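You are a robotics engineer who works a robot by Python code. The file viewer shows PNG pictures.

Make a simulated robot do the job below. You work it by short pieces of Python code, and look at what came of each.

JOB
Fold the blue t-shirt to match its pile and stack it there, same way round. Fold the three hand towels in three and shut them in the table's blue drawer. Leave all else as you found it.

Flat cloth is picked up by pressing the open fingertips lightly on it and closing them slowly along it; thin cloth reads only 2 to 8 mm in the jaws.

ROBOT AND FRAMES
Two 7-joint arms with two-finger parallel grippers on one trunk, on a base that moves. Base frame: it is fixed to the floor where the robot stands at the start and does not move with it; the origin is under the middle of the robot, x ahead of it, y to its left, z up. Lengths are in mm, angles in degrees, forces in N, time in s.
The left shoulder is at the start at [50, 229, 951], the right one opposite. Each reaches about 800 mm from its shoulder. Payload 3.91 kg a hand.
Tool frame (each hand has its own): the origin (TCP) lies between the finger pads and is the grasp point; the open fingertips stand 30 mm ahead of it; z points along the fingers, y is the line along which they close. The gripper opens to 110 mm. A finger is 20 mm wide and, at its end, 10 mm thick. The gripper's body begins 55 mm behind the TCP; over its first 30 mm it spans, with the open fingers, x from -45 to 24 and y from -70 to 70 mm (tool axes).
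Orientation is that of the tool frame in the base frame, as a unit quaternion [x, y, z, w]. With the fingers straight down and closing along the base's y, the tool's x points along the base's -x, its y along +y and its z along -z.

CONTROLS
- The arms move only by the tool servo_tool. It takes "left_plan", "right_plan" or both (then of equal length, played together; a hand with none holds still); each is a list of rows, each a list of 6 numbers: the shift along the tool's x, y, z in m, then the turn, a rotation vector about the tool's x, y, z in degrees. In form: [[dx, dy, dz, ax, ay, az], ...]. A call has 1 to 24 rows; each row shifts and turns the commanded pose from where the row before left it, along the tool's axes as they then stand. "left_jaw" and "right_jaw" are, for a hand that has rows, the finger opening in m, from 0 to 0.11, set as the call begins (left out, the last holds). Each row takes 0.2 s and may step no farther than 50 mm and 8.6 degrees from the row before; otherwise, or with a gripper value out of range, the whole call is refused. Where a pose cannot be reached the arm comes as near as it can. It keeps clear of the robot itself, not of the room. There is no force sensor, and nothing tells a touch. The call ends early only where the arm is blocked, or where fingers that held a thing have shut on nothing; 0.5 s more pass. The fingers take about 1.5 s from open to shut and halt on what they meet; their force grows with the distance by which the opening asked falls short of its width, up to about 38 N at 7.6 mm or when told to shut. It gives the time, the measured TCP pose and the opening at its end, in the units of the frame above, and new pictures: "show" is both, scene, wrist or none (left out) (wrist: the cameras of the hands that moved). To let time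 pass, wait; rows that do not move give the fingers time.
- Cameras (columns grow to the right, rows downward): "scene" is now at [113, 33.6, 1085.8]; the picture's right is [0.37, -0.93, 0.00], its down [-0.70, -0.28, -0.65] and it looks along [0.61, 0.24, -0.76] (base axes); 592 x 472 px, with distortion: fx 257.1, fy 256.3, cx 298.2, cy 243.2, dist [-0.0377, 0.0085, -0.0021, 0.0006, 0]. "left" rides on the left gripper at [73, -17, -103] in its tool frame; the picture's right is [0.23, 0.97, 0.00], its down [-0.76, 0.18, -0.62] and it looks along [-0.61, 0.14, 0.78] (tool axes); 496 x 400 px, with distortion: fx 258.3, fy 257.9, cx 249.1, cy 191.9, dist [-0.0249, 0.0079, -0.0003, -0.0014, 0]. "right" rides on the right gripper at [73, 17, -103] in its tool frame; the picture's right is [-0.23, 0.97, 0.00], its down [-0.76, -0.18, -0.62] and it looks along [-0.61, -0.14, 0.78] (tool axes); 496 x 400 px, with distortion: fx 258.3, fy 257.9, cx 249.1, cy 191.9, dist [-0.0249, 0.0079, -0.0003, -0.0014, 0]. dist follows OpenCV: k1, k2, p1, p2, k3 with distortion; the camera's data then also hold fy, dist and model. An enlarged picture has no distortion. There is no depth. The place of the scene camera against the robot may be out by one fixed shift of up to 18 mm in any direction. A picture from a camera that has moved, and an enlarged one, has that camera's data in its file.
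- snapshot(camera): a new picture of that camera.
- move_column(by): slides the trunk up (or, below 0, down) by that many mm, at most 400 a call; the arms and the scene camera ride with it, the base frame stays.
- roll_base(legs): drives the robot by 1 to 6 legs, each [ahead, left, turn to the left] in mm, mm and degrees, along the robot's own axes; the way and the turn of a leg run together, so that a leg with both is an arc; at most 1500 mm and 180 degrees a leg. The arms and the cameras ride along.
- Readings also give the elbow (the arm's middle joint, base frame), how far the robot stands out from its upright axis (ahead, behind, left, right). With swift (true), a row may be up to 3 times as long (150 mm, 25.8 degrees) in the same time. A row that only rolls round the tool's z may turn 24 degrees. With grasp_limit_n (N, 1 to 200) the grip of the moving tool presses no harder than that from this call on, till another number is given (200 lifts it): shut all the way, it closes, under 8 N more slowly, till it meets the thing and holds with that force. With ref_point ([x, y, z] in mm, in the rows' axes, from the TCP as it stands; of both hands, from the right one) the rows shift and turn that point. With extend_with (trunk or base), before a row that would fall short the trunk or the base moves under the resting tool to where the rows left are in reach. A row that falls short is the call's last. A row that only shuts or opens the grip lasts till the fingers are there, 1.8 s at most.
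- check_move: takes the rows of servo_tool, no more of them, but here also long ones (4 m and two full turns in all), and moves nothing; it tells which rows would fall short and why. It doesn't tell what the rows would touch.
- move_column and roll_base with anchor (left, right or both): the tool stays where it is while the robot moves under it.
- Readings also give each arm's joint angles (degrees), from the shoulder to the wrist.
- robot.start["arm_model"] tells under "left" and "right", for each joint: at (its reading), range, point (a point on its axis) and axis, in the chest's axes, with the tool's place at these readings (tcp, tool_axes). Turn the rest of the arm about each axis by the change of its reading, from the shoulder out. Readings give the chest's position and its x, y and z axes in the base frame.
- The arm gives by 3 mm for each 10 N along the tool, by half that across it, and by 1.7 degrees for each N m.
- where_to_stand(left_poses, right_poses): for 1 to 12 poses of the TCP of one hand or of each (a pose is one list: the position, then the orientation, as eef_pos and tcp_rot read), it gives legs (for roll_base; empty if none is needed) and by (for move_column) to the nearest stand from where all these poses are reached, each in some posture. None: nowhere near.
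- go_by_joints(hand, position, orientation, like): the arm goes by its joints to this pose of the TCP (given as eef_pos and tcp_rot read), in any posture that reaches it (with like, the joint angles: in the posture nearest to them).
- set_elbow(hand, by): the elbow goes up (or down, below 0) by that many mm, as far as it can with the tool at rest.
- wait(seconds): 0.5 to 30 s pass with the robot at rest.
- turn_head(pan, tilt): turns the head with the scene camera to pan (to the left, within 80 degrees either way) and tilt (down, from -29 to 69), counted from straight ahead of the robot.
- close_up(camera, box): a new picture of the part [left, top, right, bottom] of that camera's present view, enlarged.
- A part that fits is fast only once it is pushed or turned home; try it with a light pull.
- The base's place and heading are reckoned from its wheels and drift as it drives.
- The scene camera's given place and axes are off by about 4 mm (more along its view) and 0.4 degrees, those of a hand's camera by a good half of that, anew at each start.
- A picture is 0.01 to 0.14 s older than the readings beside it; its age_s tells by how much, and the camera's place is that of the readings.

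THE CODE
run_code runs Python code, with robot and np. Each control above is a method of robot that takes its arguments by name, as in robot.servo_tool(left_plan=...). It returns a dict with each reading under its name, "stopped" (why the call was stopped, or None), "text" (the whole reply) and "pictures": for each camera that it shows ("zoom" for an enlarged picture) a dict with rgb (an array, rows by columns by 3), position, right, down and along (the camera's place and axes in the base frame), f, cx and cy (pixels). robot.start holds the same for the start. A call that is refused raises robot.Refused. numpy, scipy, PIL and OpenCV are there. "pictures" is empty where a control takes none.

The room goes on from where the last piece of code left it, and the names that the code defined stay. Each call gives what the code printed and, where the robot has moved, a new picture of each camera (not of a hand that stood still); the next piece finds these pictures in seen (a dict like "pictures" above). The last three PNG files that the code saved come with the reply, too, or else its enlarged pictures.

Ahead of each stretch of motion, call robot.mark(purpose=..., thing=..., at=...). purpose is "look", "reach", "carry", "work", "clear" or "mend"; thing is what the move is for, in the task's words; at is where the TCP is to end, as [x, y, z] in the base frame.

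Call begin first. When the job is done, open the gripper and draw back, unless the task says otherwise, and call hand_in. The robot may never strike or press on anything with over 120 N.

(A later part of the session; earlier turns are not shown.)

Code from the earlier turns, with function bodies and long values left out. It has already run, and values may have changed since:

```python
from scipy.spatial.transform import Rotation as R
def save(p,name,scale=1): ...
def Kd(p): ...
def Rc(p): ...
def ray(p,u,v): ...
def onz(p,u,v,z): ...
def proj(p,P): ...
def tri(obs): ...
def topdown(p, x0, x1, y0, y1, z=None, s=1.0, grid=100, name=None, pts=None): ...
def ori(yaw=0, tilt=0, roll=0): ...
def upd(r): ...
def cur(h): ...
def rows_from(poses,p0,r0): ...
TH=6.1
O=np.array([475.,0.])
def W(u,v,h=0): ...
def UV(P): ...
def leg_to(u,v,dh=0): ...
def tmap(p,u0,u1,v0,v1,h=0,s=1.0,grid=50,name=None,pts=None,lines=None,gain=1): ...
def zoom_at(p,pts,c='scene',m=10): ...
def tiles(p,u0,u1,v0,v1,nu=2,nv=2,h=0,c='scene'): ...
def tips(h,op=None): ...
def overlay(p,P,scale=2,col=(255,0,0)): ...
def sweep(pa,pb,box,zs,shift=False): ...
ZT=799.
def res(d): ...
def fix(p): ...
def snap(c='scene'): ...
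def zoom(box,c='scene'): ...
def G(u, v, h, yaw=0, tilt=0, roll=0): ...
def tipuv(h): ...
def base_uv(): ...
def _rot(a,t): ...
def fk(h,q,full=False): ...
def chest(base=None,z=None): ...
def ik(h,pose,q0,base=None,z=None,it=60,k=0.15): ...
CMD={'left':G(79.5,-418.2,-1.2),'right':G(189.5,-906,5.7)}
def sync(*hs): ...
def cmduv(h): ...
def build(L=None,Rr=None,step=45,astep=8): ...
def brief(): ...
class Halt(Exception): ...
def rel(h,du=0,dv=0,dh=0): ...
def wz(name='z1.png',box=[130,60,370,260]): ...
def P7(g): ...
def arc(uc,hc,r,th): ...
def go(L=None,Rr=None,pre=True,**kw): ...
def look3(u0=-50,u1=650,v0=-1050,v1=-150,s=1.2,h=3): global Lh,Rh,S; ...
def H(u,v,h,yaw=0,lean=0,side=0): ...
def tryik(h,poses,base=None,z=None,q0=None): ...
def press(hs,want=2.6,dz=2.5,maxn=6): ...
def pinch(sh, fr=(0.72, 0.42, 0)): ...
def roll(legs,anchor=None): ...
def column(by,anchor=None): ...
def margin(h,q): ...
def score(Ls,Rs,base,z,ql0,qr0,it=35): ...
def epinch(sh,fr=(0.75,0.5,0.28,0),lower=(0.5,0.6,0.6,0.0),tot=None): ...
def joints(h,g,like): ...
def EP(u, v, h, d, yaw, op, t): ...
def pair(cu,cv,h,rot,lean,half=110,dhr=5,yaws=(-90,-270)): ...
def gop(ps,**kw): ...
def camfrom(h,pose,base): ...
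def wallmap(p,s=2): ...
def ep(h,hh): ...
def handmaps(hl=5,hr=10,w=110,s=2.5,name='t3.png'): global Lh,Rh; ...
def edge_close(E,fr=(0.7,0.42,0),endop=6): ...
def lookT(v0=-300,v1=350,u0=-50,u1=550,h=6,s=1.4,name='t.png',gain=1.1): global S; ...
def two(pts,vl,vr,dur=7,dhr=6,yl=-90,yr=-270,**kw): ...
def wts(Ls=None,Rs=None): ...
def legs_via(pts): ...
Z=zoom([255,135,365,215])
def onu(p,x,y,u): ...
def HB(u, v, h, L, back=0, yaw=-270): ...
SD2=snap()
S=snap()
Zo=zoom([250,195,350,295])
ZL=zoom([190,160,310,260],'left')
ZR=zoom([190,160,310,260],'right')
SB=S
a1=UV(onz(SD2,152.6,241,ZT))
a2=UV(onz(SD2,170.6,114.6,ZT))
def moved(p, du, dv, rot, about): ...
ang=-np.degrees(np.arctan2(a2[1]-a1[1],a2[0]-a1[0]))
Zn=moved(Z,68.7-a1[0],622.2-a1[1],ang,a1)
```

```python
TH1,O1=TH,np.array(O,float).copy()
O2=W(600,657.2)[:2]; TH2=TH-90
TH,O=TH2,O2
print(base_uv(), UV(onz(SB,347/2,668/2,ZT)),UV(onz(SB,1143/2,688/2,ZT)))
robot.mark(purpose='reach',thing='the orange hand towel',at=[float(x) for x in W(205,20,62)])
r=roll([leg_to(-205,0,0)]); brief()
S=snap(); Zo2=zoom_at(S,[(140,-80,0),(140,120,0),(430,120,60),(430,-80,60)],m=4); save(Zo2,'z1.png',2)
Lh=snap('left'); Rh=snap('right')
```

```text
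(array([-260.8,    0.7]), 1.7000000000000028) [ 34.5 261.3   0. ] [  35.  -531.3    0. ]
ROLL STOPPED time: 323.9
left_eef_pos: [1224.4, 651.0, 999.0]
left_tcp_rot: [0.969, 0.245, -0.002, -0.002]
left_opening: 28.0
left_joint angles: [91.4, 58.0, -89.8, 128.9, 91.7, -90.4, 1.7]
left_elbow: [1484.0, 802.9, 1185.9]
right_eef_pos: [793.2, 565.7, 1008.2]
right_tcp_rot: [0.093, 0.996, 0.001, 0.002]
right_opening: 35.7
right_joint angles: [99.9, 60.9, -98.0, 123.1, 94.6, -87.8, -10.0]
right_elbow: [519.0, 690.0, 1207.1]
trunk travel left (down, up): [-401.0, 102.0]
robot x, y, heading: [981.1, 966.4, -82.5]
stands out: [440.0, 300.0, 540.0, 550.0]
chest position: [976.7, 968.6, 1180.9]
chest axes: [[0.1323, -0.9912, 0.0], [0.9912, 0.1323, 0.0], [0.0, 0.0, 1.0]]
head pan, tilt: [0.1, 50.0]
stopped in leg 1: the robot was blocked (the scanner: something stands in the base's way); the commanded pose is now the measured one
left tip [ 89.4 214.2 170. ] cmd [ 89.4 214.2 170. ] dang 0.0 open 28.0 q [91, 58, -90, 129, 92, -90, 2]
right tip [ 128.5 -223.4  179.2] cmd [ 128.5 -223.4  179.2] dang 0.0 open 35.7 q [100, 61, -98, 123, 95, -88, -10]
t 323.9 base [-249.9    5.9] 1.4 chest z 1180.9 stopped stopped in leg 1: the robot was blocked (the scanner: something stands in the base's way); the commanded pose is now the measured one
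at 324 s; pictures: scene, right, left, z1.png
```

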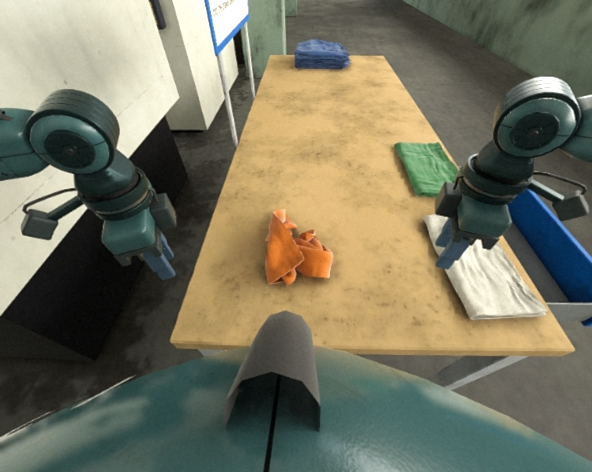

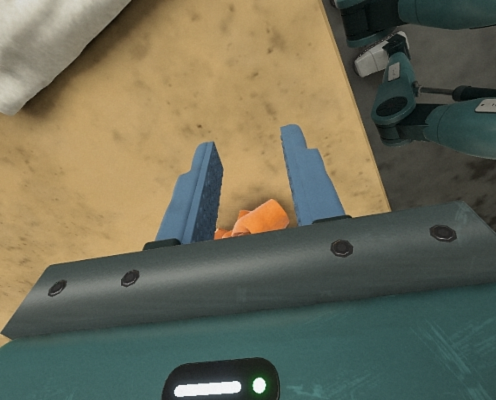

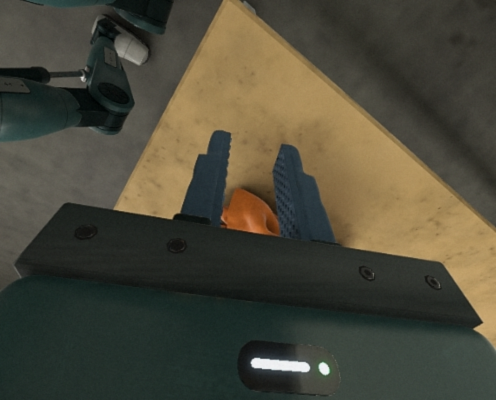

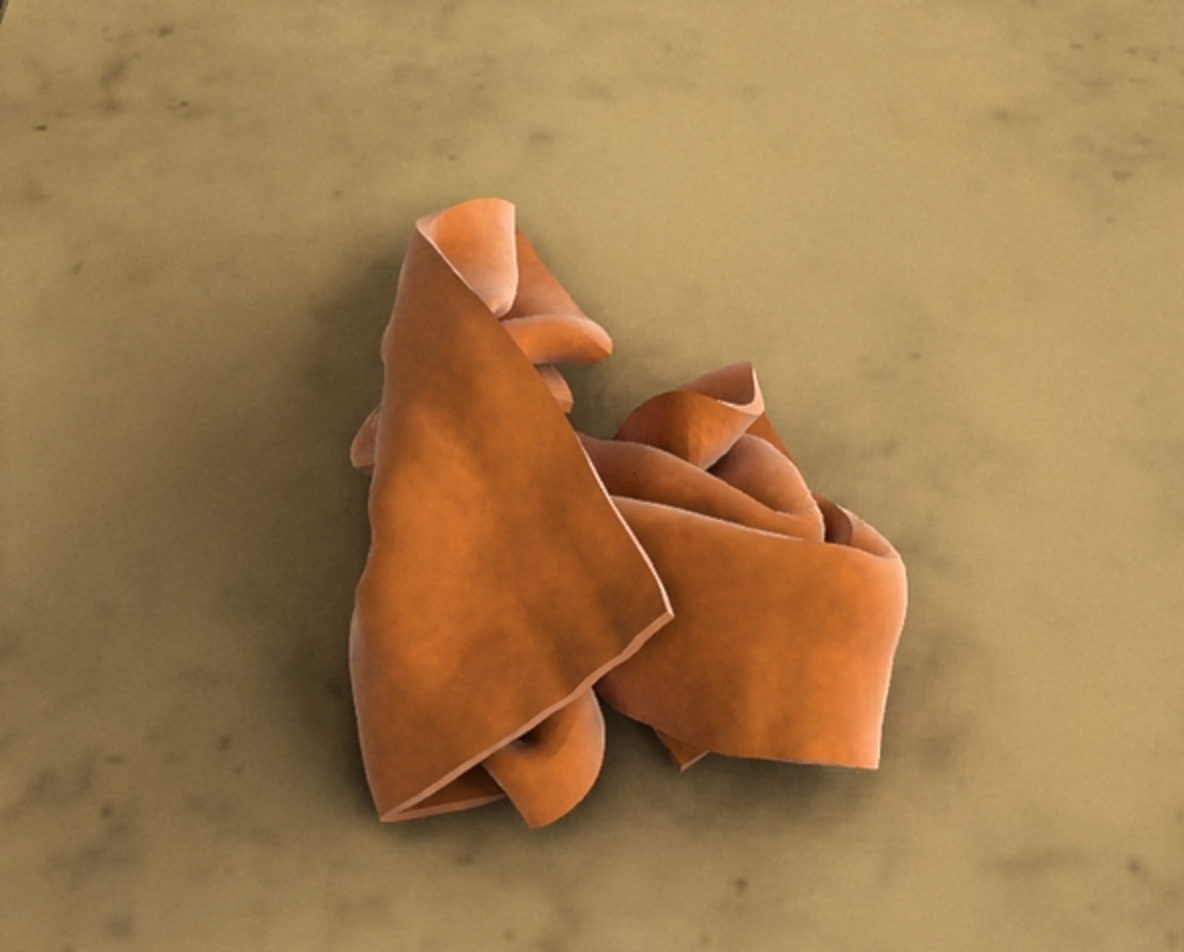

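```python
def unit(x): x=np.array(x,float); return x/np.linalg.norm(x)
def HF(tip,z,x):
    # pose from fingertip centre, finger axis z and camera side x (table coords)
    z=unit(z); x=np.array(x,float); x=unit(x-z*(x@z)); y=np.cross(z,x)
    q=R.from_euler('z',TH,degrees=True)*R.from_matrix(np.array([x,y,z]).T)
    return (W(*tip)-q.apply([0,0,30]),q)
X,e=tri([(Zo2,670/2,612/2),(Zn,283/2,447/2)]); C1=UV(X); print(C1,e)
e1=unit([-0.36,0.81,-0.44]); e2=unit([0.81,0.54,0.23]); e2=unit(e2-e1*(e1@e2)); nn=np.cross(e2,e1); print(nn)
C1[2]=63
pre=HF(C1+25*e2-45*e1+9*nn,e1,-e2); gr=HF(C1+25*e2+33*e1+9*nn,e1,-e2)
tryik('right',[pre,gr])
go(Rr=[pre,gr],check=True)
```

```text
[186.    0.1  67.2] [4.2, 4.2]
[-0.4  0.3  0.9]
right [219.2 -21.6  97. ] [ 51.  28. -56.  68. 118. -82. -14.] err 0.0 0.0 elb [ 277.3 -358.4 -167.6]
right [190.8  42.2  62.3] [ 44.  20. -52.  70. 108. -78. -11.] err 0.0 0.0 elb [ 265.5 -320.  -204.5]
11 rows; every row is in reach
at 324 s; pictures: scene
```

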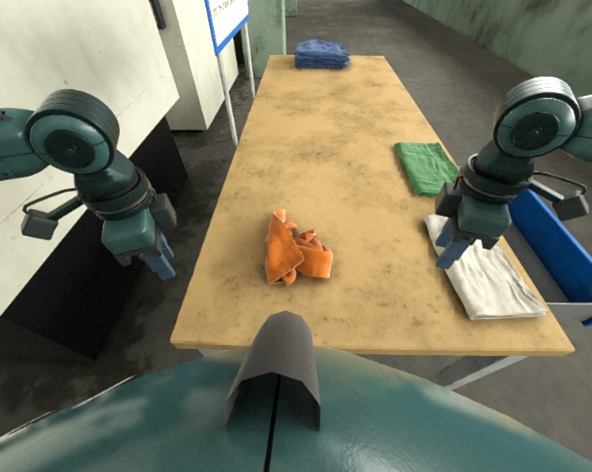

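```python
pre=HF(C1+25*e2-50*e1+10*nn,e1,-e2)
go(Rr=[pre],rj=38)
Rh=snap('right'); ZR=zoom([130,20,370,240],'right'); S=snap(); Zs=zoom_at(S,[(140,-80,0),(140,120,0),(330,120,100),(330,-80,100)],m=4)
save(ZR,'z1.png',2); save(Zs,'z2.png',2)
```

```text
left tip [ 89.3 214.2 169.9] cmd [ 89.4 214.2 170. ] dang 0.0 open 28.0 q [92, 58, -90, 129, 92, -90, 2]
right tip [220.2 -25.6 100.6] cmd [220.6 -25.4 100.1] dang 0.2 open 38.6 q [67, 32, -85, 68, 141, -71, -23]
t 326.6 base [-249.9    5.9] 1.4 chest z 1180.2 stopped None
at 327 s; pictures: scene, right, z1.png, z2.png
```

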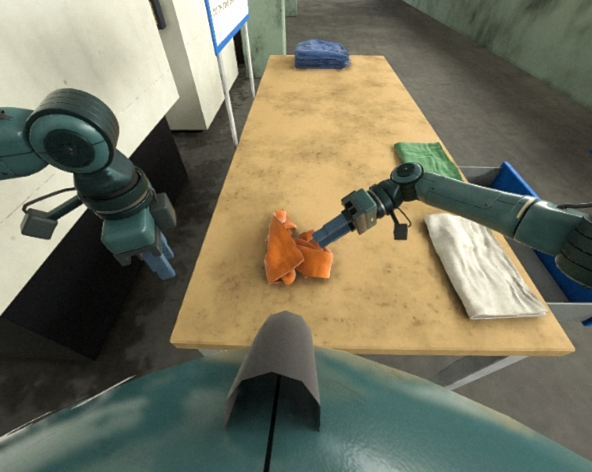

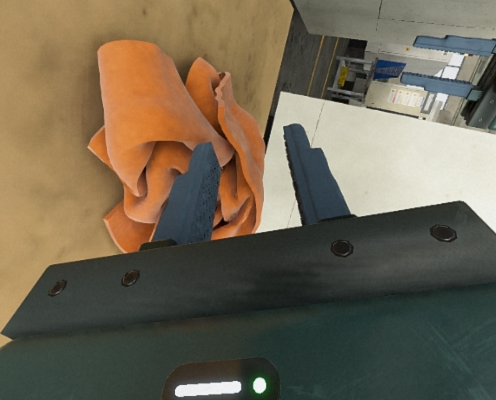

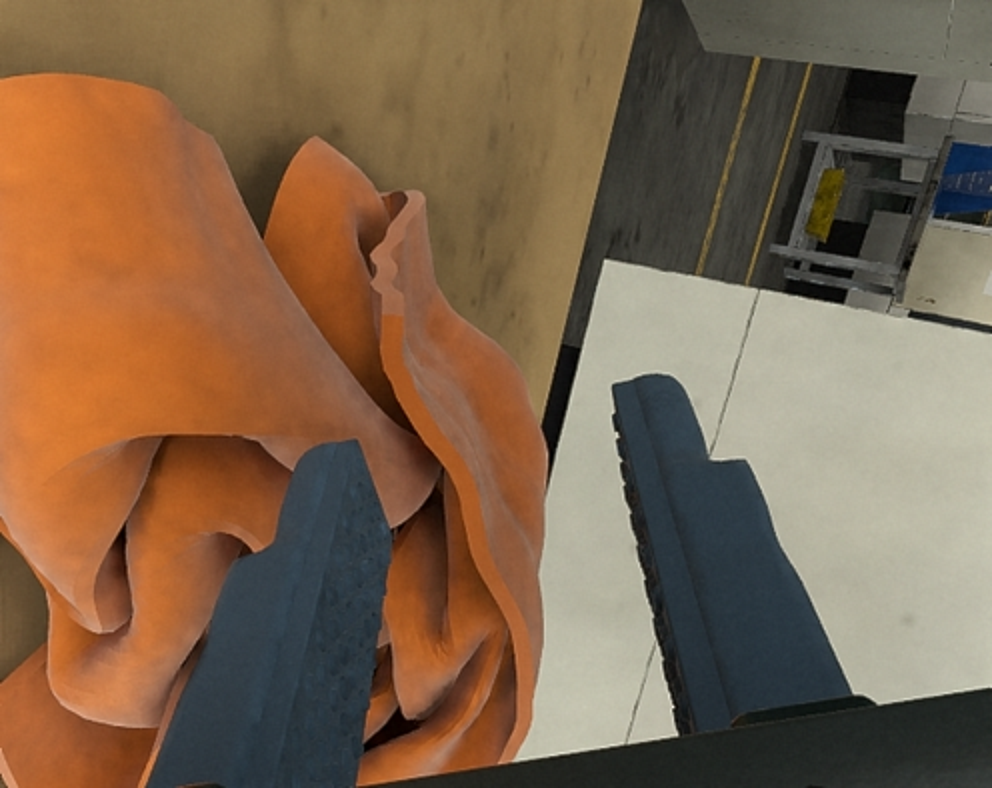

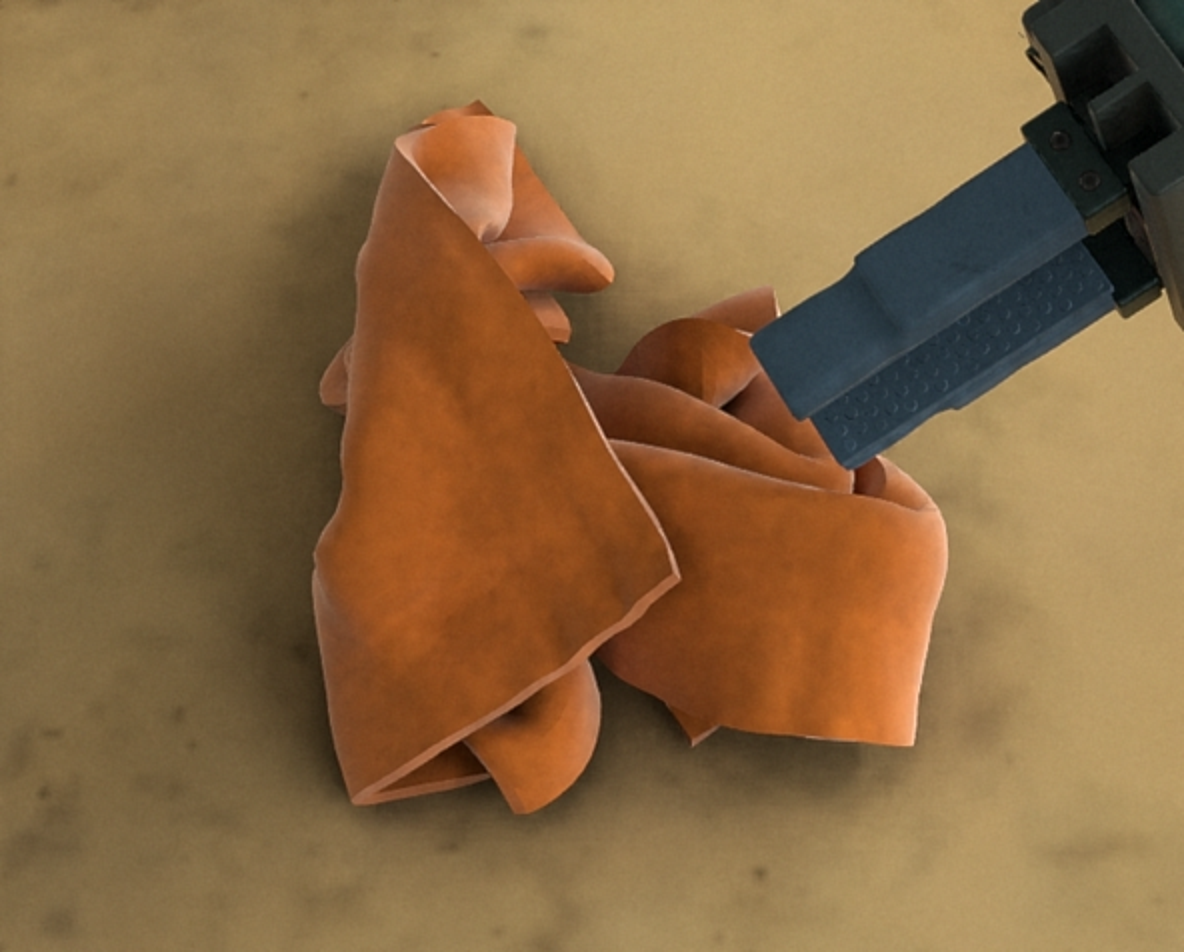

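```python
def tool(h,P): p,q=cur(h); return q.inv().apply(np.array(P)-p)
def untool(h,x): p,q=cur(h); return p+q.apply(x)
print('tips proj',(proj(Zs,tips('right'))*2).round())
print('tips proj R',(proj(ZR,tips('right'))*2).round())
X,e=tri([(Zs,679/2,577/2),(ZR,392/2,315/2)]); print('C1',UV(X),e,tool('right',X))
def edge3d(pa,pts_a,pb,poly_b,n=400):
    # for points on a curve in view a, best match along the polyline in view b
    P=np.array(poly_b,float); t=np.linspace(0,len(P)-1,n); Q=np.c_[np.interp(t,range(len(P)),P[:,0]),np.interp(t,range(len(P)),P[:,1])]
    out=[]
    for a in pts_a:
        best=min((tri([(pa,a[0],a[1]),(pb,b[0],b[1])])+(b,) for b in Q),key=lambda r:r[1][0])
        out.append(best[0]); print(a,UV(best[0]),best[1],best[2].round())
    return out
Ed=edge3d(Zs,[(x/2,y/2) for x,y in [(668,548),(645,500),(612,445),(570,370)]],ZR,[(x/2,y/2) for x,y in [(392,315),(393,365),(412,412),(455,475),(480,545),(515,625),(525,700),(512,755)]])
print([tool('right',x) for x in Ed])
Ed2=edge3d(Zs,[(x/2,y/2) for x,y in [(640,608),(590,648),(520,700),(440,745),(358,798)]],ZR,[(x/2,y/2) for x,y in [(392,315),(385,275),(385,255),(400,225),(415,197)]])
print([tool('right',x) for x in Ed2])
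```

```text
tips proj [[803. 362.]
 [847. 431.]
 [855. 440.]
 [812. 373.]
 [764. 318.]
 [810. 391.]
 [800. 380.]
 [753. 305.]]
tips proj R [[397. 546.]
 [362. 446.]
 [303. 458.]
 [343. 556.]
 [616. 503.]
 [598. 396.]
 [662. 382.]
 [675. 491.]]
C1 [197.4   2.9  58.5] [2.7, 2.7] [ 15.3 -18.4  80.4]
(334.0, 274.0) [201.4   4.8  60. ] [0.0, 0.0] [196. 163.]
(322.5, 250.0) [213.7  10.4  62.3] [0.0, 0.0] [202. 195.]
(306.0, 222.5) [224.6  18.6  69.2] [0.0, 0.0] [218. 224.]
(285.0, 185.0) [240.6  29.1  77.5] [0.1, 0.1] [236. 262.]
[array([ 10.6, -18.3,  79.8]), array([ -3., -20.,  79.]), array([-17.9, -16.6,  78.6]), array([-38.5, -13.4,  77.8])]
(320.0, 304.0) [189.8  11.   51.9] [0.0, 0.0] [192. 132.]
(295.0, 324.0) [181.8  22.4  46.7] [0.0, 0.0] [199. 115.]
(260.0, 350.0) [172.   38.6  39.9] [0.5, 0.5] [207.  99.]
(220.0, 372.5) [168.3  58.2  27.9] [1.9, 1.9] [207.  99.]
(179.0, 399.0) [163.8  79.   14.5] [4.1, 4.1] [207.  99.]
[array([ 19.1, -18.5,  92.7]), array([ 21.3, -16.4, 107.2]), array([ 23. , -13.5, 127.1]), array([ 19.3, -16.8, 149.8]), array([ 16. , -20.5, 174.5])]
at 327 s; pictures: none, as the robot has not moved
```

```python
for dy in (0,18,36):
    X,e=tri([(Zs,679/2,(577-dy)/2),(ZR,392/2,315/2)]); print('C1',dy,UV(X),e,tool('right',X))
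dy=30
Ed=edge3d(Zs,[(x/2,(y-dy)/2) for x,y in [(668,548),(645,500),(612,445)]],ZR,[(x/2,y/2) for x,y in [(392,315),(393,365),(412,412),(455,475),(480,545),(515,625),(525,700),(512,755)]])
print([tool('right',x) for x in Ed])
Ed2=edge3d(Zs,[(x/2,(y-dy)/2) for x,y in [(640,608),(590,648),(520,700)]],ZR,[(x/2,y/2) for x,y in [(392,315),(385,275),(385,255),(400,225),(415,197)]])
print([tool('right',x) for x in Ed2])
print(Zs['position'],Zo2['position'],S.get('age_s'))
```

```text
C1 0 [197.4   2.9  58.5] [2.7, 2.7] [ 15.3 -18.4  80.4]
C1 18 [198.9   2.4  60.3] [0.7, 0.7] [ 13.8 -17.7  78.6]
C1 36 [200.4   1.8  62.1] [1.3, 1.3] [ 12.4 -16.9  76.8]
(334.0, 259.0) [208.8   4.9  61.8] [0.0, 0.0] [196. 182.]
(322.5, 235.0) [218.9  10.6  67.1] [0.0, 0.0] [209. 210.]
(306.0, 207.5) [229.1  18.7  74.9] [0.0, 0.0] [228. 238.]
[array([  3.9, -19.9,  76.4]), array([ -8.6, -18.2,  75.1]), array([-23.1, -13.6,  74.6])]
(320.0, 289.0) [196.6  11.2  54.5] [0.0, 0.0] [195. 150.]
(295.0, 309.0) [191.2  22.8  45.5] [0.0, 0.0] [192. 137.]
(260.0, 335.0) [182.1  39.1  36.5] [0.0, 0.0] [197. 119.]
[array([ 12.7, -19.2,  89.2]), array([ 13.7, -21.3, 104.7]), array([ 15.3, -20.6, 125.4])]
[ 992.5  851.2 1305. ] [ 992.5  851.2 1305.7] 0.046
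at 327 s; pictures: none, as the robot has not moved
```

```python
def tl(h,x): p,q=CMD[h]; return (p+q.apply(x),q)
robot.mark(purpose='reach',thing="a corner of the orange hand towel",at=[float(x) for x in tl('right',[-7,-8,80])[0]])
go(Rr=[tl('right',[11,-9,36]),tl('right',[5,-9,68]),tl('right',[-7,-8,80])],step=[40,20,15])
ZR=zoom([130,20,370,240],'right'); S=snap(); Zs=zoom_at(S,[(140,-80,0),(140,120,0),(330,120,100),(330,-80,100)],m=4)
save(ZR,'z1.png',2); save(Zs,'z2.png',2)
```

```text
left tip [ 89.3 214.3 169.9] cmd [ 89.4 214.2 170. ] dang 0.1 open 28.0 q [91, 58, -90, 129, 92, -90, 2]
right tip [200.8  41.2  60.2] cmd [200.7  41.4  59.4] dang 0.2 open 38.6 q [63, 24, -87, 66, 139, -64, -23]
t 328.0 base [-249.9    5.9] 1.4 chest z 1180.7 stopped None
at 329 s; pictures: scene, right, z1.png, z2.png
```

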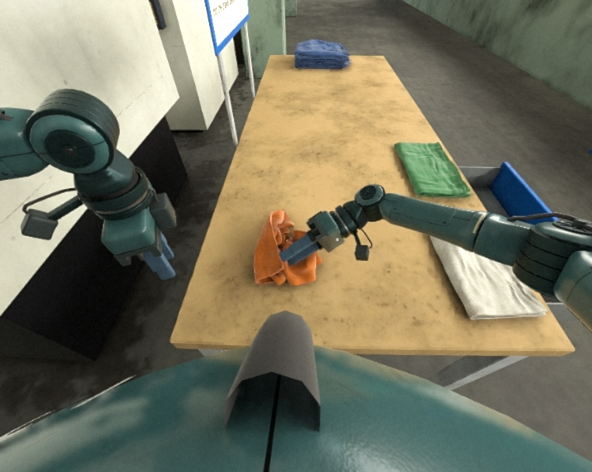

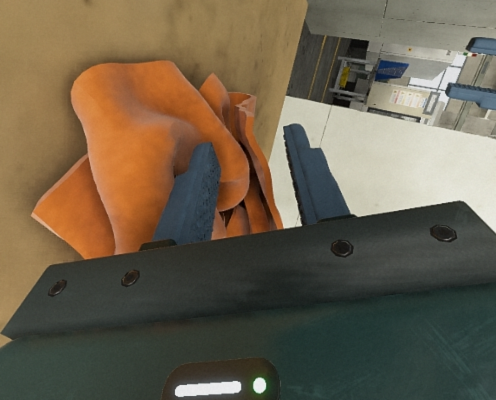

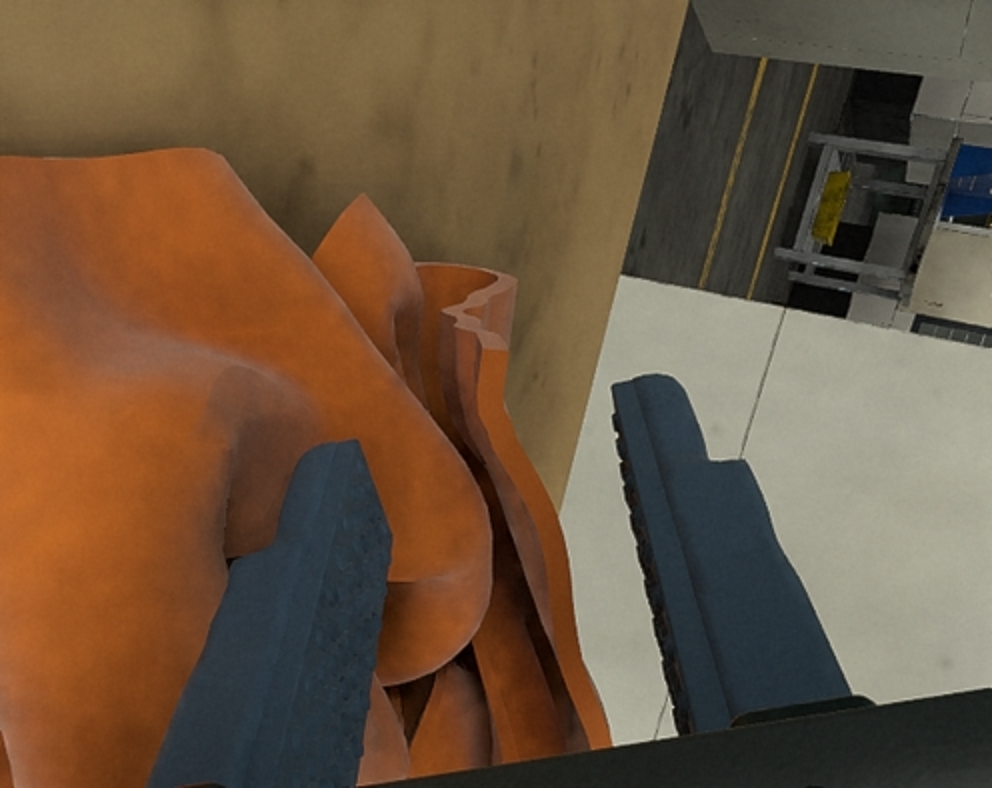

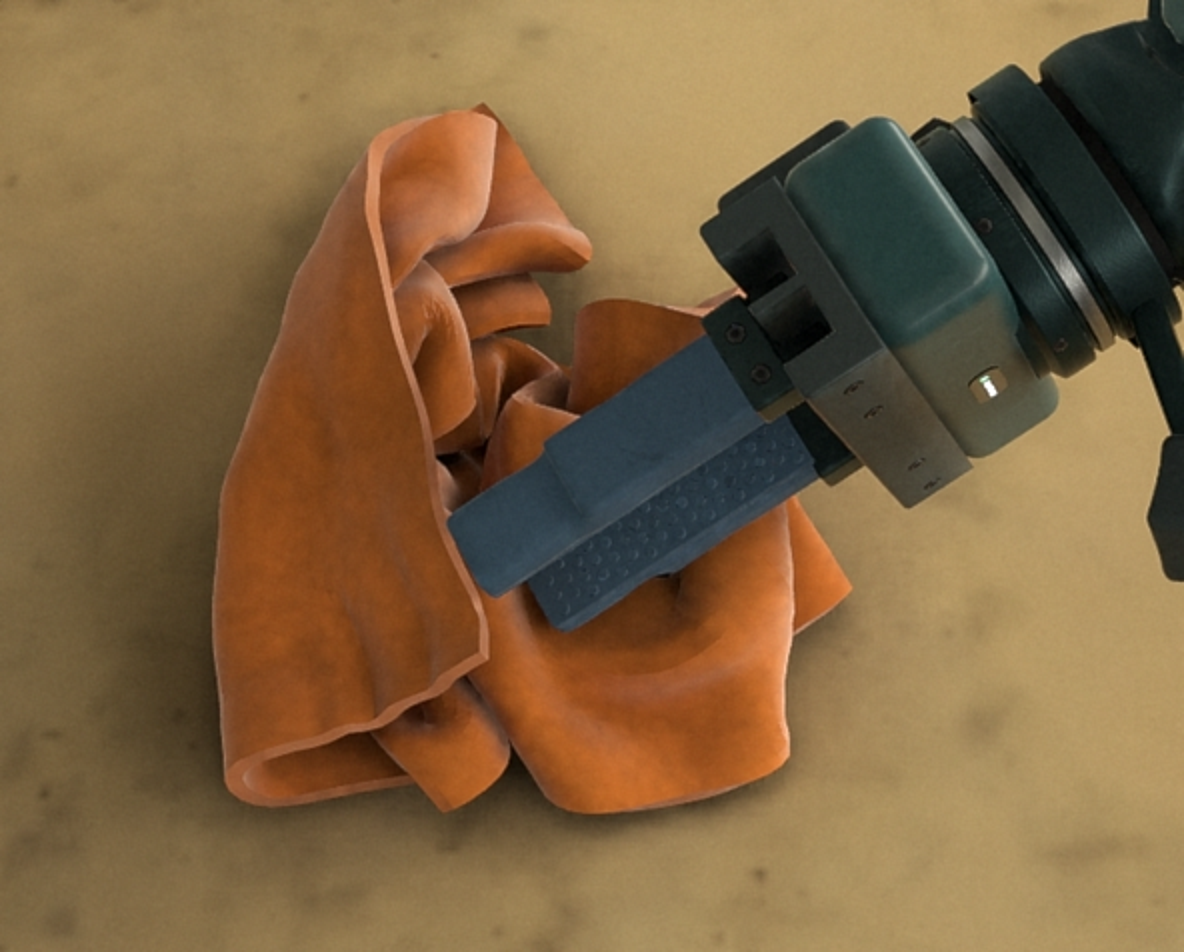

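```python
print('tips proj',(proj(Zs,tips('right'))*2).round())
dy=25
X,e=tri([(Zs,488/2,(657-dy)/2),(ZR,493/2,348/2)]); print('C1',UV(X),e,tool('right',X))
Ed=edge3d(Zs,[(x/2,(y-dy)/2) for x,y in [(482,612),(460,560),(438,490),(412,380),(385,270)]],ZR,[(x/2,y/2) for x,y in [(493,348),(492,400),(505,450),(545,520),(560,600),(570,670),(600,745)]])
print([tool('right',x).round() for x in Ed])
Ed2=edge3d(Zs,[(x/2,(y-dy)/2) for x,y in [(450,678),(410,702),(375,725),(300,745),(235,780)]],ZR,[(x/2,y/2) for x,y in [(493,348),(470,325),(455,312),(480,295),(510,280)]])
print([tool('right',x).round() for x in Ed2])
print('band ridge')
Ed3=edge3d(Zs,[(x/2,(y-dy)/2) for x,y in [(540,785),(490,705),(490,440)]],ZR,[(x/2,y/2) for x,y in [(220,155),(300,250),(400,385),(480,490),(490,590),(470,645),(385,685)]])
print([tool('right',x).round() for x in Ed3])
```

```text
tips proj [[519. 528.]
 [558. 596.]
 [571. 603.]
 [533. 535.]
 [463. 496.]
 [504. 569.]
 [488. 561.]
 [447. 487.]]
C1 [181.2  45.8  53.5] [0.1, 0.1] [15.6  3.9 43.8]
(241.0, 293.5) [192.1  47.8  56.1] [0.0, 0.0] [248. 209.]
(230.0, 267.5) [202.6  53.4  62.2] [0.0, 0.0] [263. 243.]
(219.0, 232.5) [217.3  59.2  69.9] [0.0, 0.0] [277. 286.]
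(206.0, 177.5) [242.4  66.8  80.3] [0.0, 0.0] [292. 352.]
(192.5, 122.5) [259.3  75.7  89.3] [7.9, 7.9] [300. 372.]
[array([ 5.,  2., 40.]), array([-8.,  4., 38.]), array([-25.,   6.,  34.]), array([-52.,   6.,  27.]), array([-73.,   9.,  24.])]
(225.0, 326.5) [179.8  54.9  46.9] [0.0, 0.0] [241. 168.]
(205.0, 338.5) [178.   64.6  39.2] [0.0, 0.0] [234. 162.]
(187.5, 350.0) [175.5  73.1  32.8] [0.0, 0.0] [230. 154.]
(150.0, 360.0) [175.6  91.9  23.3] [0.0, 0.0] [229. 155.]
(117.5, 377.5) [169.8 107.7  19.1] [1.6, 1.6] [239. 148.]
[array([14.,  1., 55.]), array([12., -2., 67.]), array([12., -4., 77.]), array([ 5., -7., 97.]), array([  3.,  -3., 114.])]
band ridge
(270.0, 380.0) [170.4  34.3  16.1] [0.0, 0.0] [139. 112.]
(245.0, 340.0) [184.7  46.6  28.4] [0.1, 0.1] [182. 168.]
(245.0, 207.5) [248.7  50.2  47.3] [2.5, 2.5] [194. 342.]
[array([ 40., -27.,  55.]), array([ 19., -19.,  54.]), array([-41., -29.,  26.])]
at 329 s; pictures: none, as the robot has not moved
```

```python
def toolray(h,p,x,y,z):
    o,r=ray(p,x,y); a=tool(h,o); d=tool(h,o+r)-a; return a+d*(z-a[2])/d[2]
for x,y in [(300,250),(350,315),(400,385),(445,440),(480,490),(490,540),(490,590),(470,645)]:
    print((x,y),[toolray('right',ZR,x/2,y/2,z).round(1)[:2].tolist() for z in (35,45,55,65)])
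print('under')
for x,y in [(445,315),(445,400),(470,450),(420,290),(420,400)]:
    print((x,y),[toolray('right',ZR,x/2,y/2,z).round(1)[:2].tolist() for z in (65,75,85)])
ZR2=zoom([210,70,310,190],'right'); Zs2=zoom_at(S,[(160,10,50),(160,90,50),(240,90,60),(240,10,60)],m=2); save(ZR2,'z1.png',2); save(Zs2,'z2.png',2)
```

```text
(300, 250) [[40.1, -19.5], [37.7, -22.2], [35.2, -24.8], [32.8, -27.5]]
(350, 315) [[29.3, -15.5], [26.1, -17.8], [22.8, -20.2], [19.6, -22.5]]
(400, 385) [[16.6, -11.3], [12.5, -13.3], [8.3, -15.4], [4.1, -17.4]]
(445, 440) [[5.5, -6.7], [0.5, -8.5], [-4.4, -10.2], [-9.4, -11.9]]
(480, 490) [[-5.2, -3.3], [-10.9, -4.7], [-16.7, -6.2], [-22.4, -7.7]]
(490, 540) [[-15.7, -3.9], [-22.3, -5.5], [-28.8, -7.0], [-35.3, -8.5]]
(490, 590) [[-26.8, -6.5], [-34.1, -8.2], [-41.4, -9.9], [-48.7, -11.6]]
(470, 645) [[-39.2, -13.5], [-47.4, -15.7], [-55.6, -17.9], [-63.8, -20.1]]
under
(445, 315) [[15.6, -5.3], [12.1, -6.6], [8.6, -8.0]]
(445, 400) [[-0.9, -9.7], [-5.4, -11.3], [-9.8, -12.8]]
(470, 450) [[-12.8, -7.5], [-17.9, -8.9], [-23.1, -10.4]]
(420, 290) [[21.1, -8.6], [17.9, -10.1], [14.8, -11.6]]
(420, 400) [[0.2, -14.5], [-4.2, -16.4], [-8.6, -18.2]]
at 333 s; pictures: z1.png, z2.png
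```

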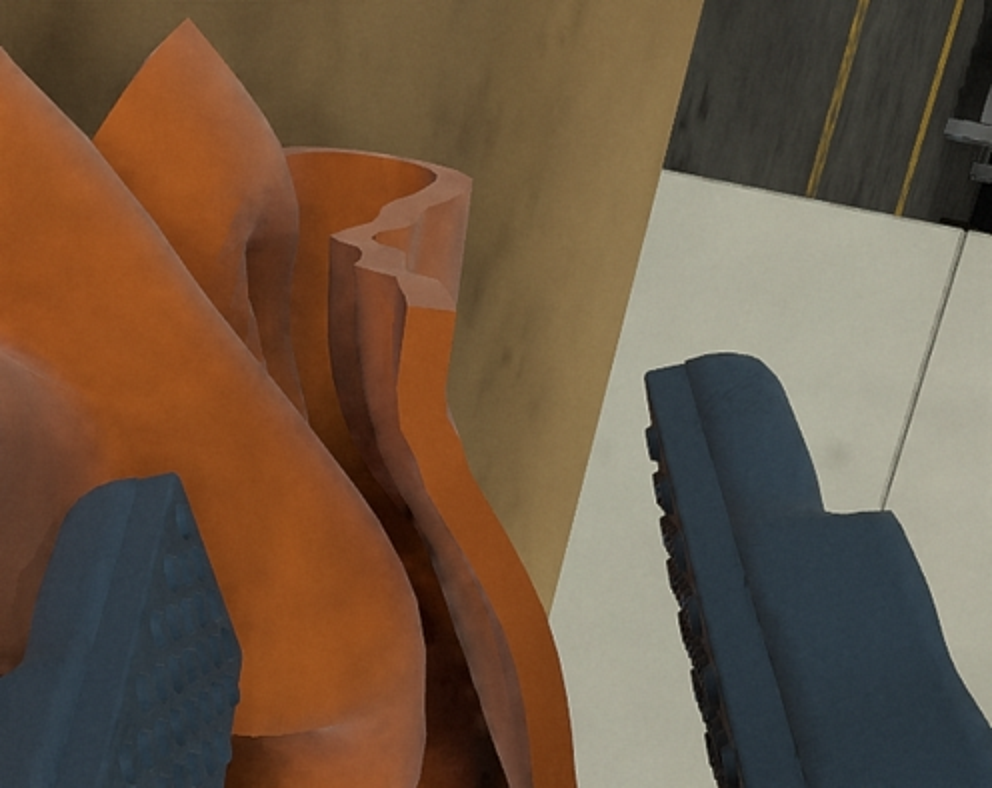

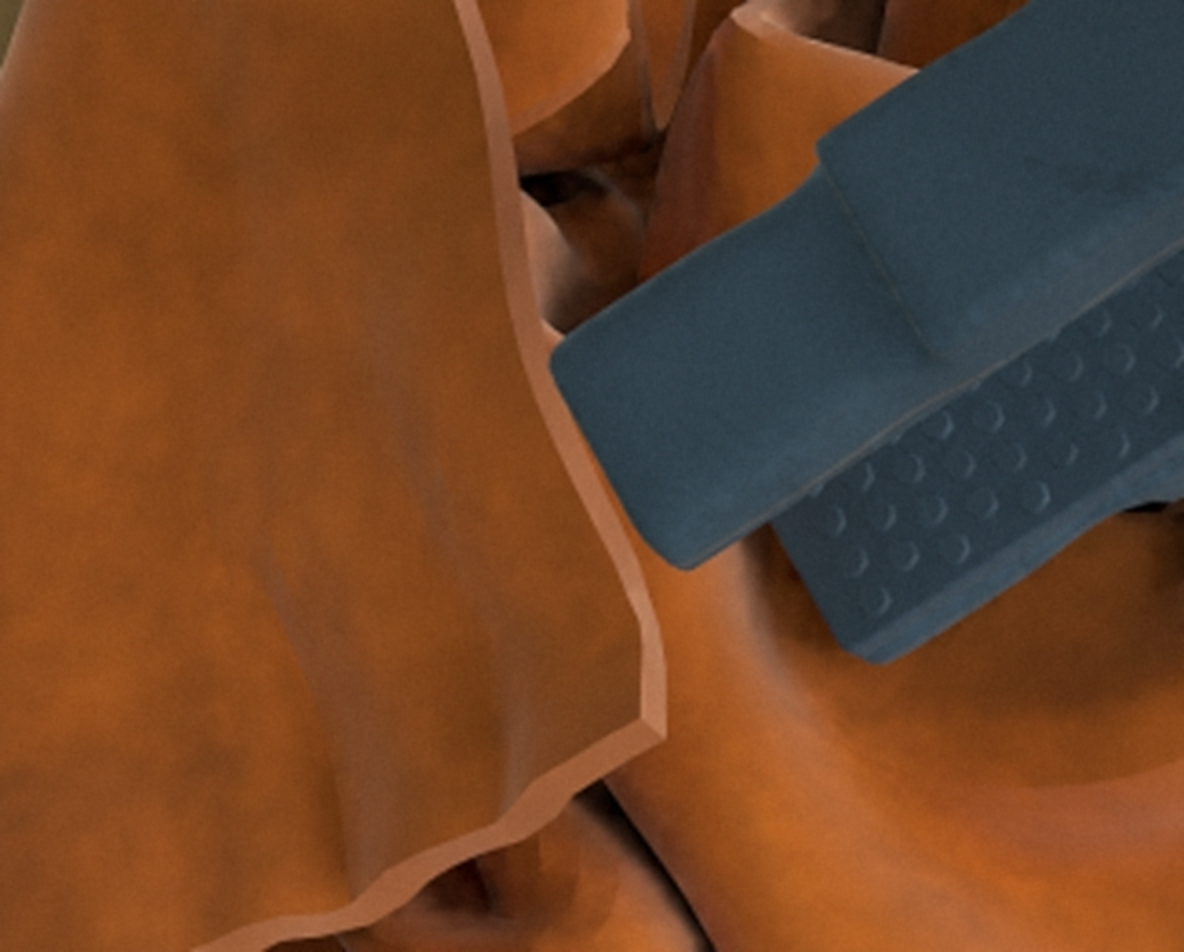

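```python
robot.mark(purpose='mend',thing="a corner of the orange hand towel",at=[float(x) for x in tl('right',[4,16,26])[0]])
go(Rr=[tl('right',[5,15,-3])],step=15)
def both(name1='z1.png',name2='z2.png',box=[190,60,330,210]):
    global ZR,Zs,S
    t=tipuv('right'); ZR=zoom(box,'right'); S=snap(); Zs=zoom_at(S,[t+[-50,-40,0],t+[-50,60,0],t+[60,60,0],t+[60,-40,0]],m=2); save(ZR,name1,2); save(Zs,name2,2)
    print('tips proj',(proj(Zs,tips('right'))*2).round().tolist())
both()
```

```text
left tip [ 89.4 214.2 170. ] cmd [ 89.4 214.2 170. ] dang 0.0 open 28.0 q [91, 58, -90, 129, 92, -90, 2]
right tip [191.6  40.   72.6] cmd [191.2  40.5  72.4] dang 0.4 open 38.6 q [64, 27, -87, 71, 138, -62, -20]
t 333.6 base [-249.9    5.9] 1.4 chest z 1180.7 stopped None
tips proj [[742.0, 446.0], [830.0, 602.0], [860.0, 617.0], [773.0, 463.0], [614.0, 374.0], [705.0, 540.0], [670.0, 523.0], [577.0, 353.0]]
at 334 s; pictures: scene, right, z1.png, z2.png
```

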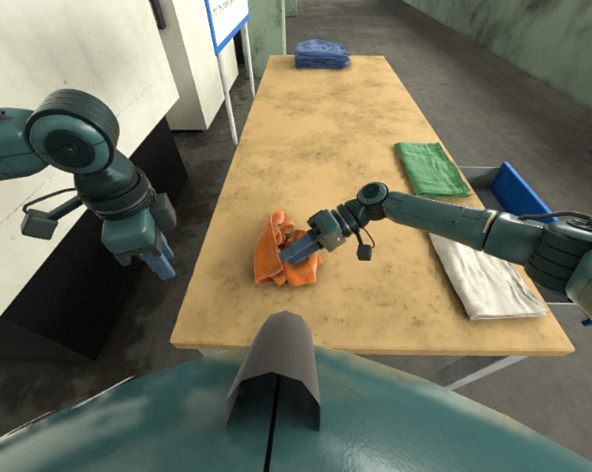

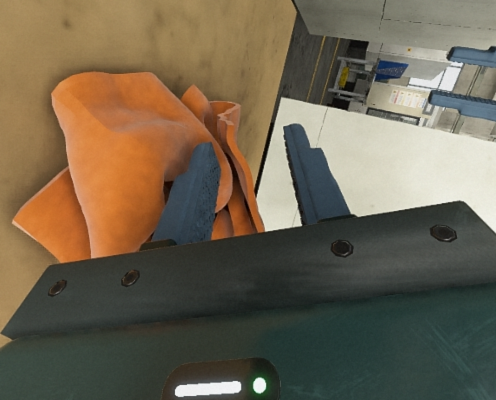

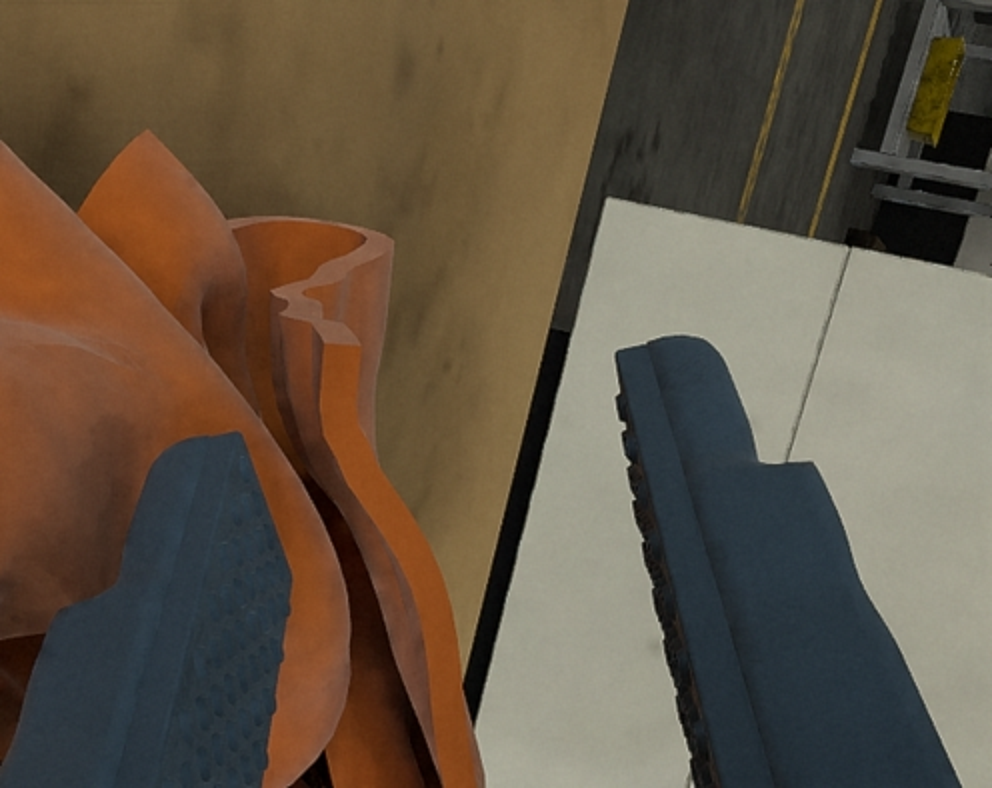

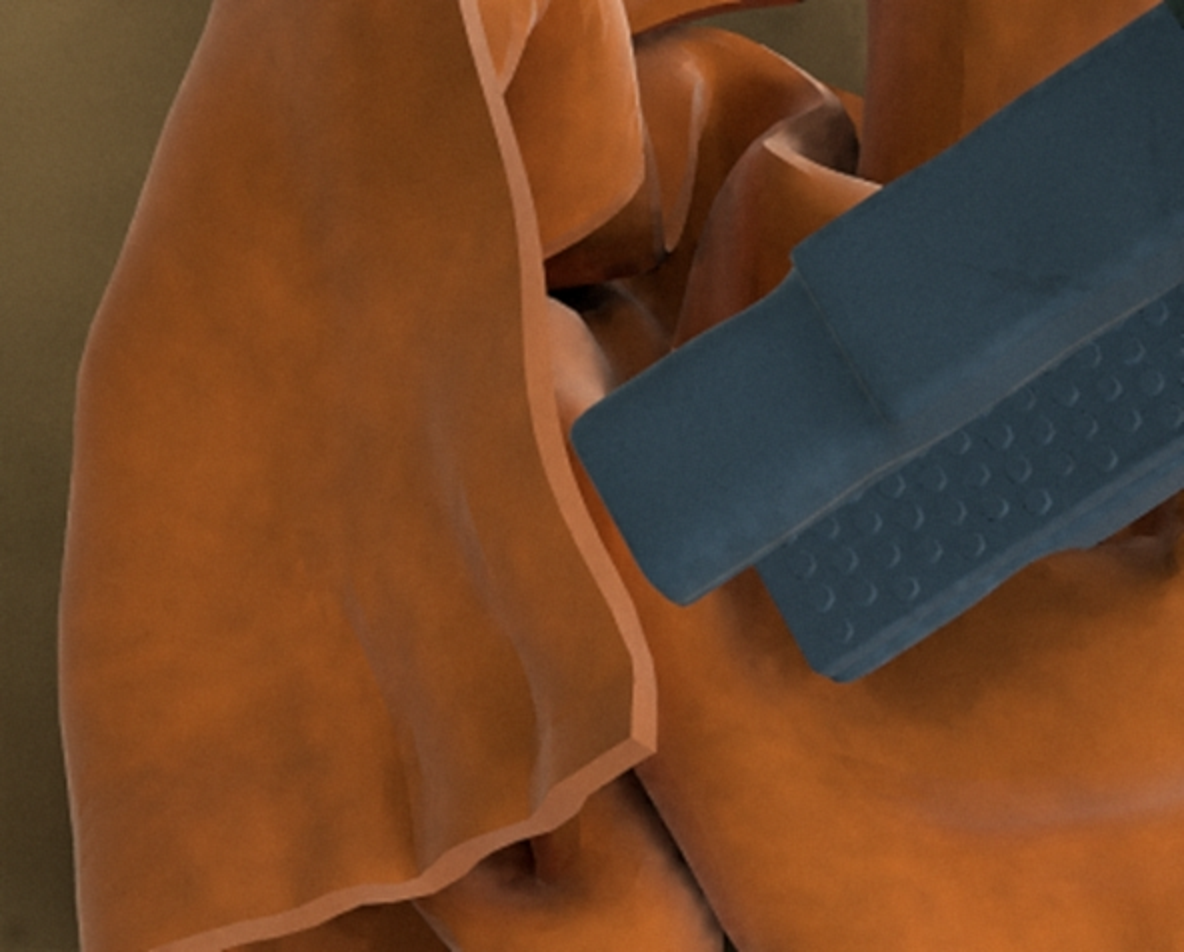

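```python
go(Rr=[tl('right',[-1,1,18]),tl('right',[-2,4,27]),tl('right',[-3,7,36])],step=[18,10,10])
both()
```

```text
left tip [ 89.3 214.1 169.9] cmd [ 89.4 214.2 170. ] dang 0.0 open 28.0 q [91, 58, -90, 129, 92, -90, 2]
right tip [177.4  72.7  63.2] cmd [177.6  73.4  63.1] dang 0.3 open 38.6 q [63, 23, -88, 72, 138, -57, -19]
t 334.9 base [-249.9    5.9] 1.4 chest z 1180.9 stopped None
tips proj [[757.0, 444.0], [839.0, 598.0], [872.0, 610.0], [791.0, 458.0], [611.0, 383.0], [696.0, 548.0], [656.0, 534.0], [570.0, 366.0]]
at 335 s; pictures: scene, right, z1.png, z2.png
```

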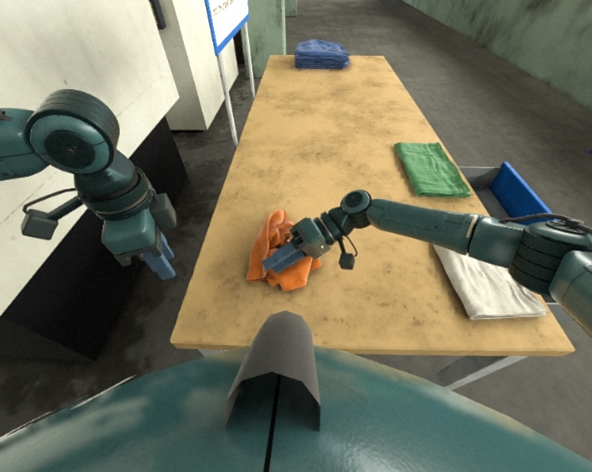

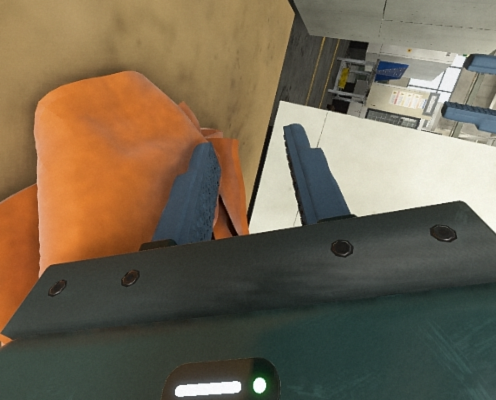

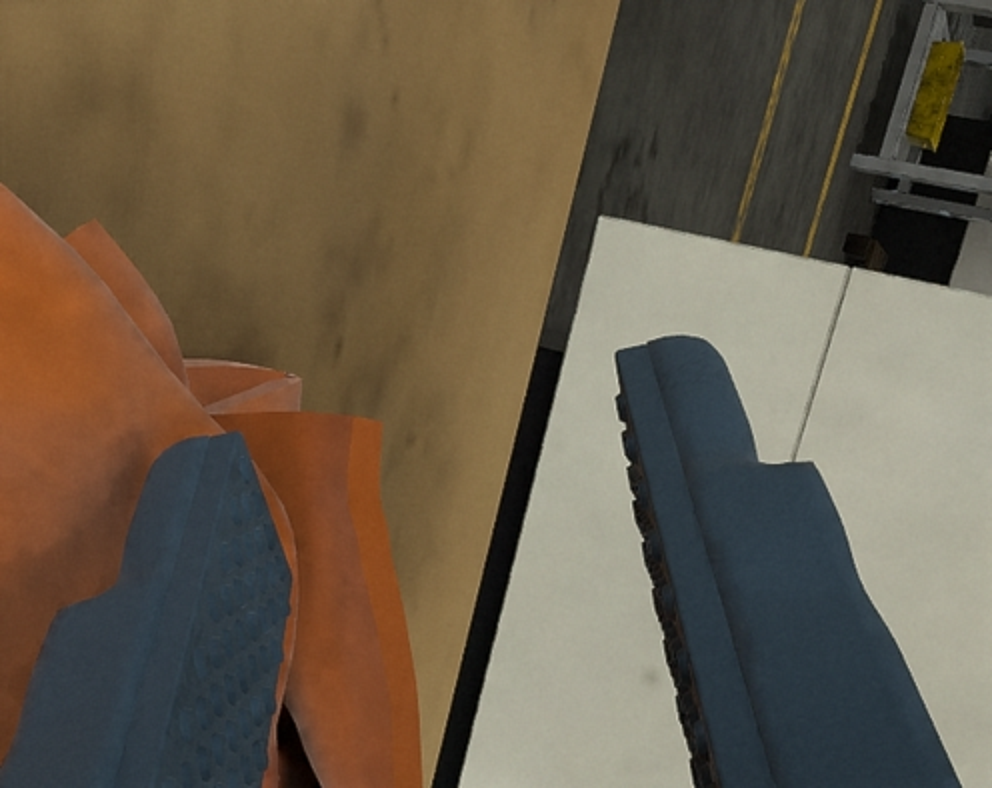

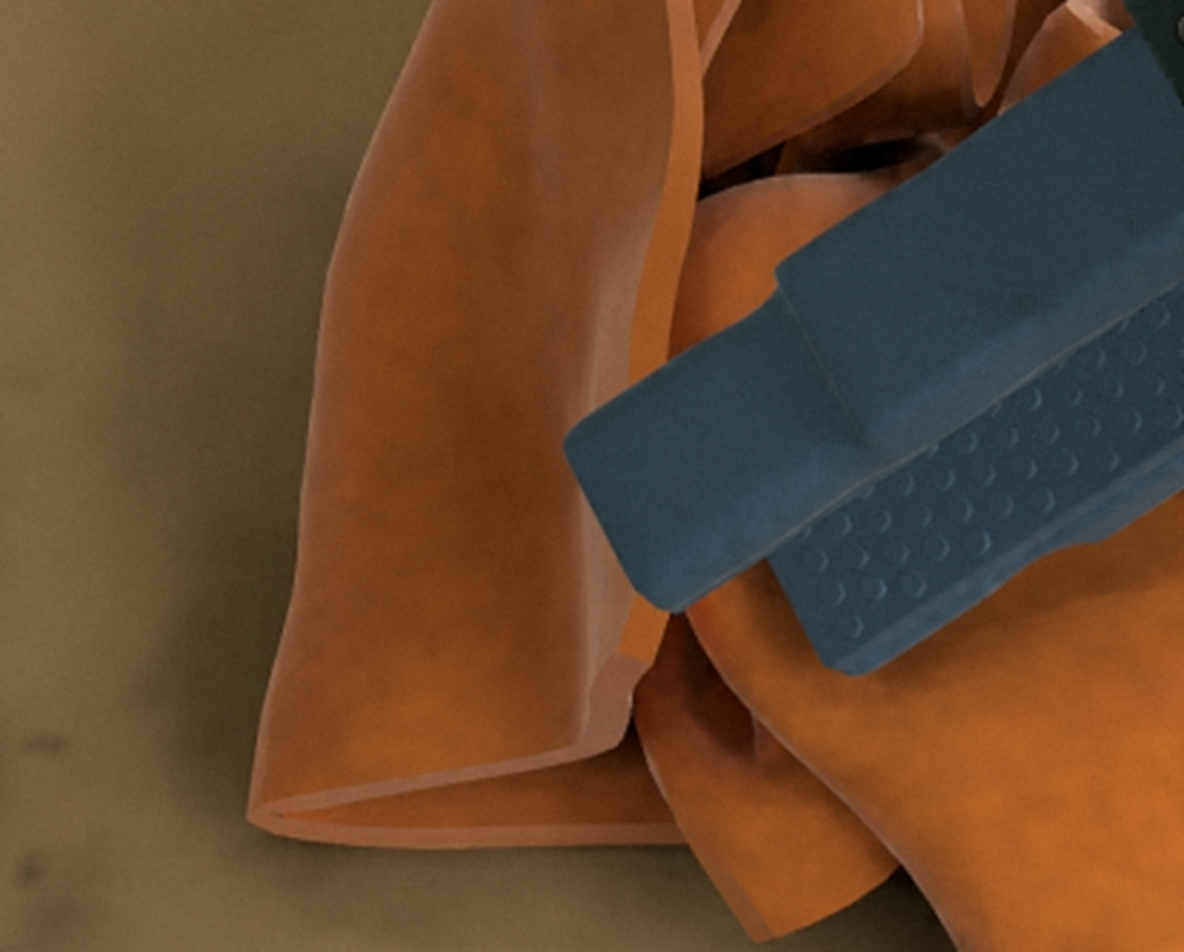

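```python
print('tips proj',(proj(Zs,tips('right'))*2).round().tolist())
dy=68; dx=3
X,e=tri([(Zs,(632-dx)/2,(660-dy)/2),(ZR,366/2,419/2)]); print('C1',UV(X),e,tool('right',X))
Ed=edge3d(Zs,[((x-dx)/2,(y-dy)/2) for x,y in [(650,370),(675,220),(686,100)]],ZR,[(x/2,y/2) for x,y in [(366,419),(365,490),(385,580),(402,680),(408,780)]])
X,e=tri([(Zs,(255-dx)/2,(815-dy)/2),(ZR,295/2,378/2)]); print('fold',UV(X),e)
Lh=snap('left'); ZL=zoom([170,120,330,260],'left'); Zs3=zoom_at(S,[(120,-80,0),(120,170,0),(440,170,60),(440,-80,60)],m=4)
save(ZL,'z1.png',2); save(Zs3,'z2.png',2)
print([UV(x).round(1).tolist() for x in tips('right')])
```

```text
tips proj [[757.0, 444.0], [839.0, 598.0], [872.0, 610.0], [791.0, 458.0], [611.0, 383.0], [696.0, 548.0], [656.0, 534.0], [570.0, 366.0]]
C1 [174.3  84.2  47.8] [0.7, 0.7] [ 0.8 -8.7 47.4]
(323.5, 151.0) [204.7  84.5  60.2] [0.0, 0.0] [201. 343.]
(336.0, 76.0) [217.9  82.9  66. ] [2.5, 2.5] [204. 390.]
(341.5, 16.0) [222.9  82.4  70.2] [9.1, 9.1] [204. 390.]
fold [176.3 130.4  12.3] [0.6, 0.6]
[[194.0, 72.4, 49.2], [177.5, 62.4, 44.1], [181.8, 59.6, 35.5], [198.4, 69.6, 40.6], [177.4, 83.1, 82.4], [160.8, 73.1, 77.3], [156.5, 75.8, 85.9], [173.1, 85.8, 90.9]]
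at 335 s; pictures: z1.png, z2.png
```

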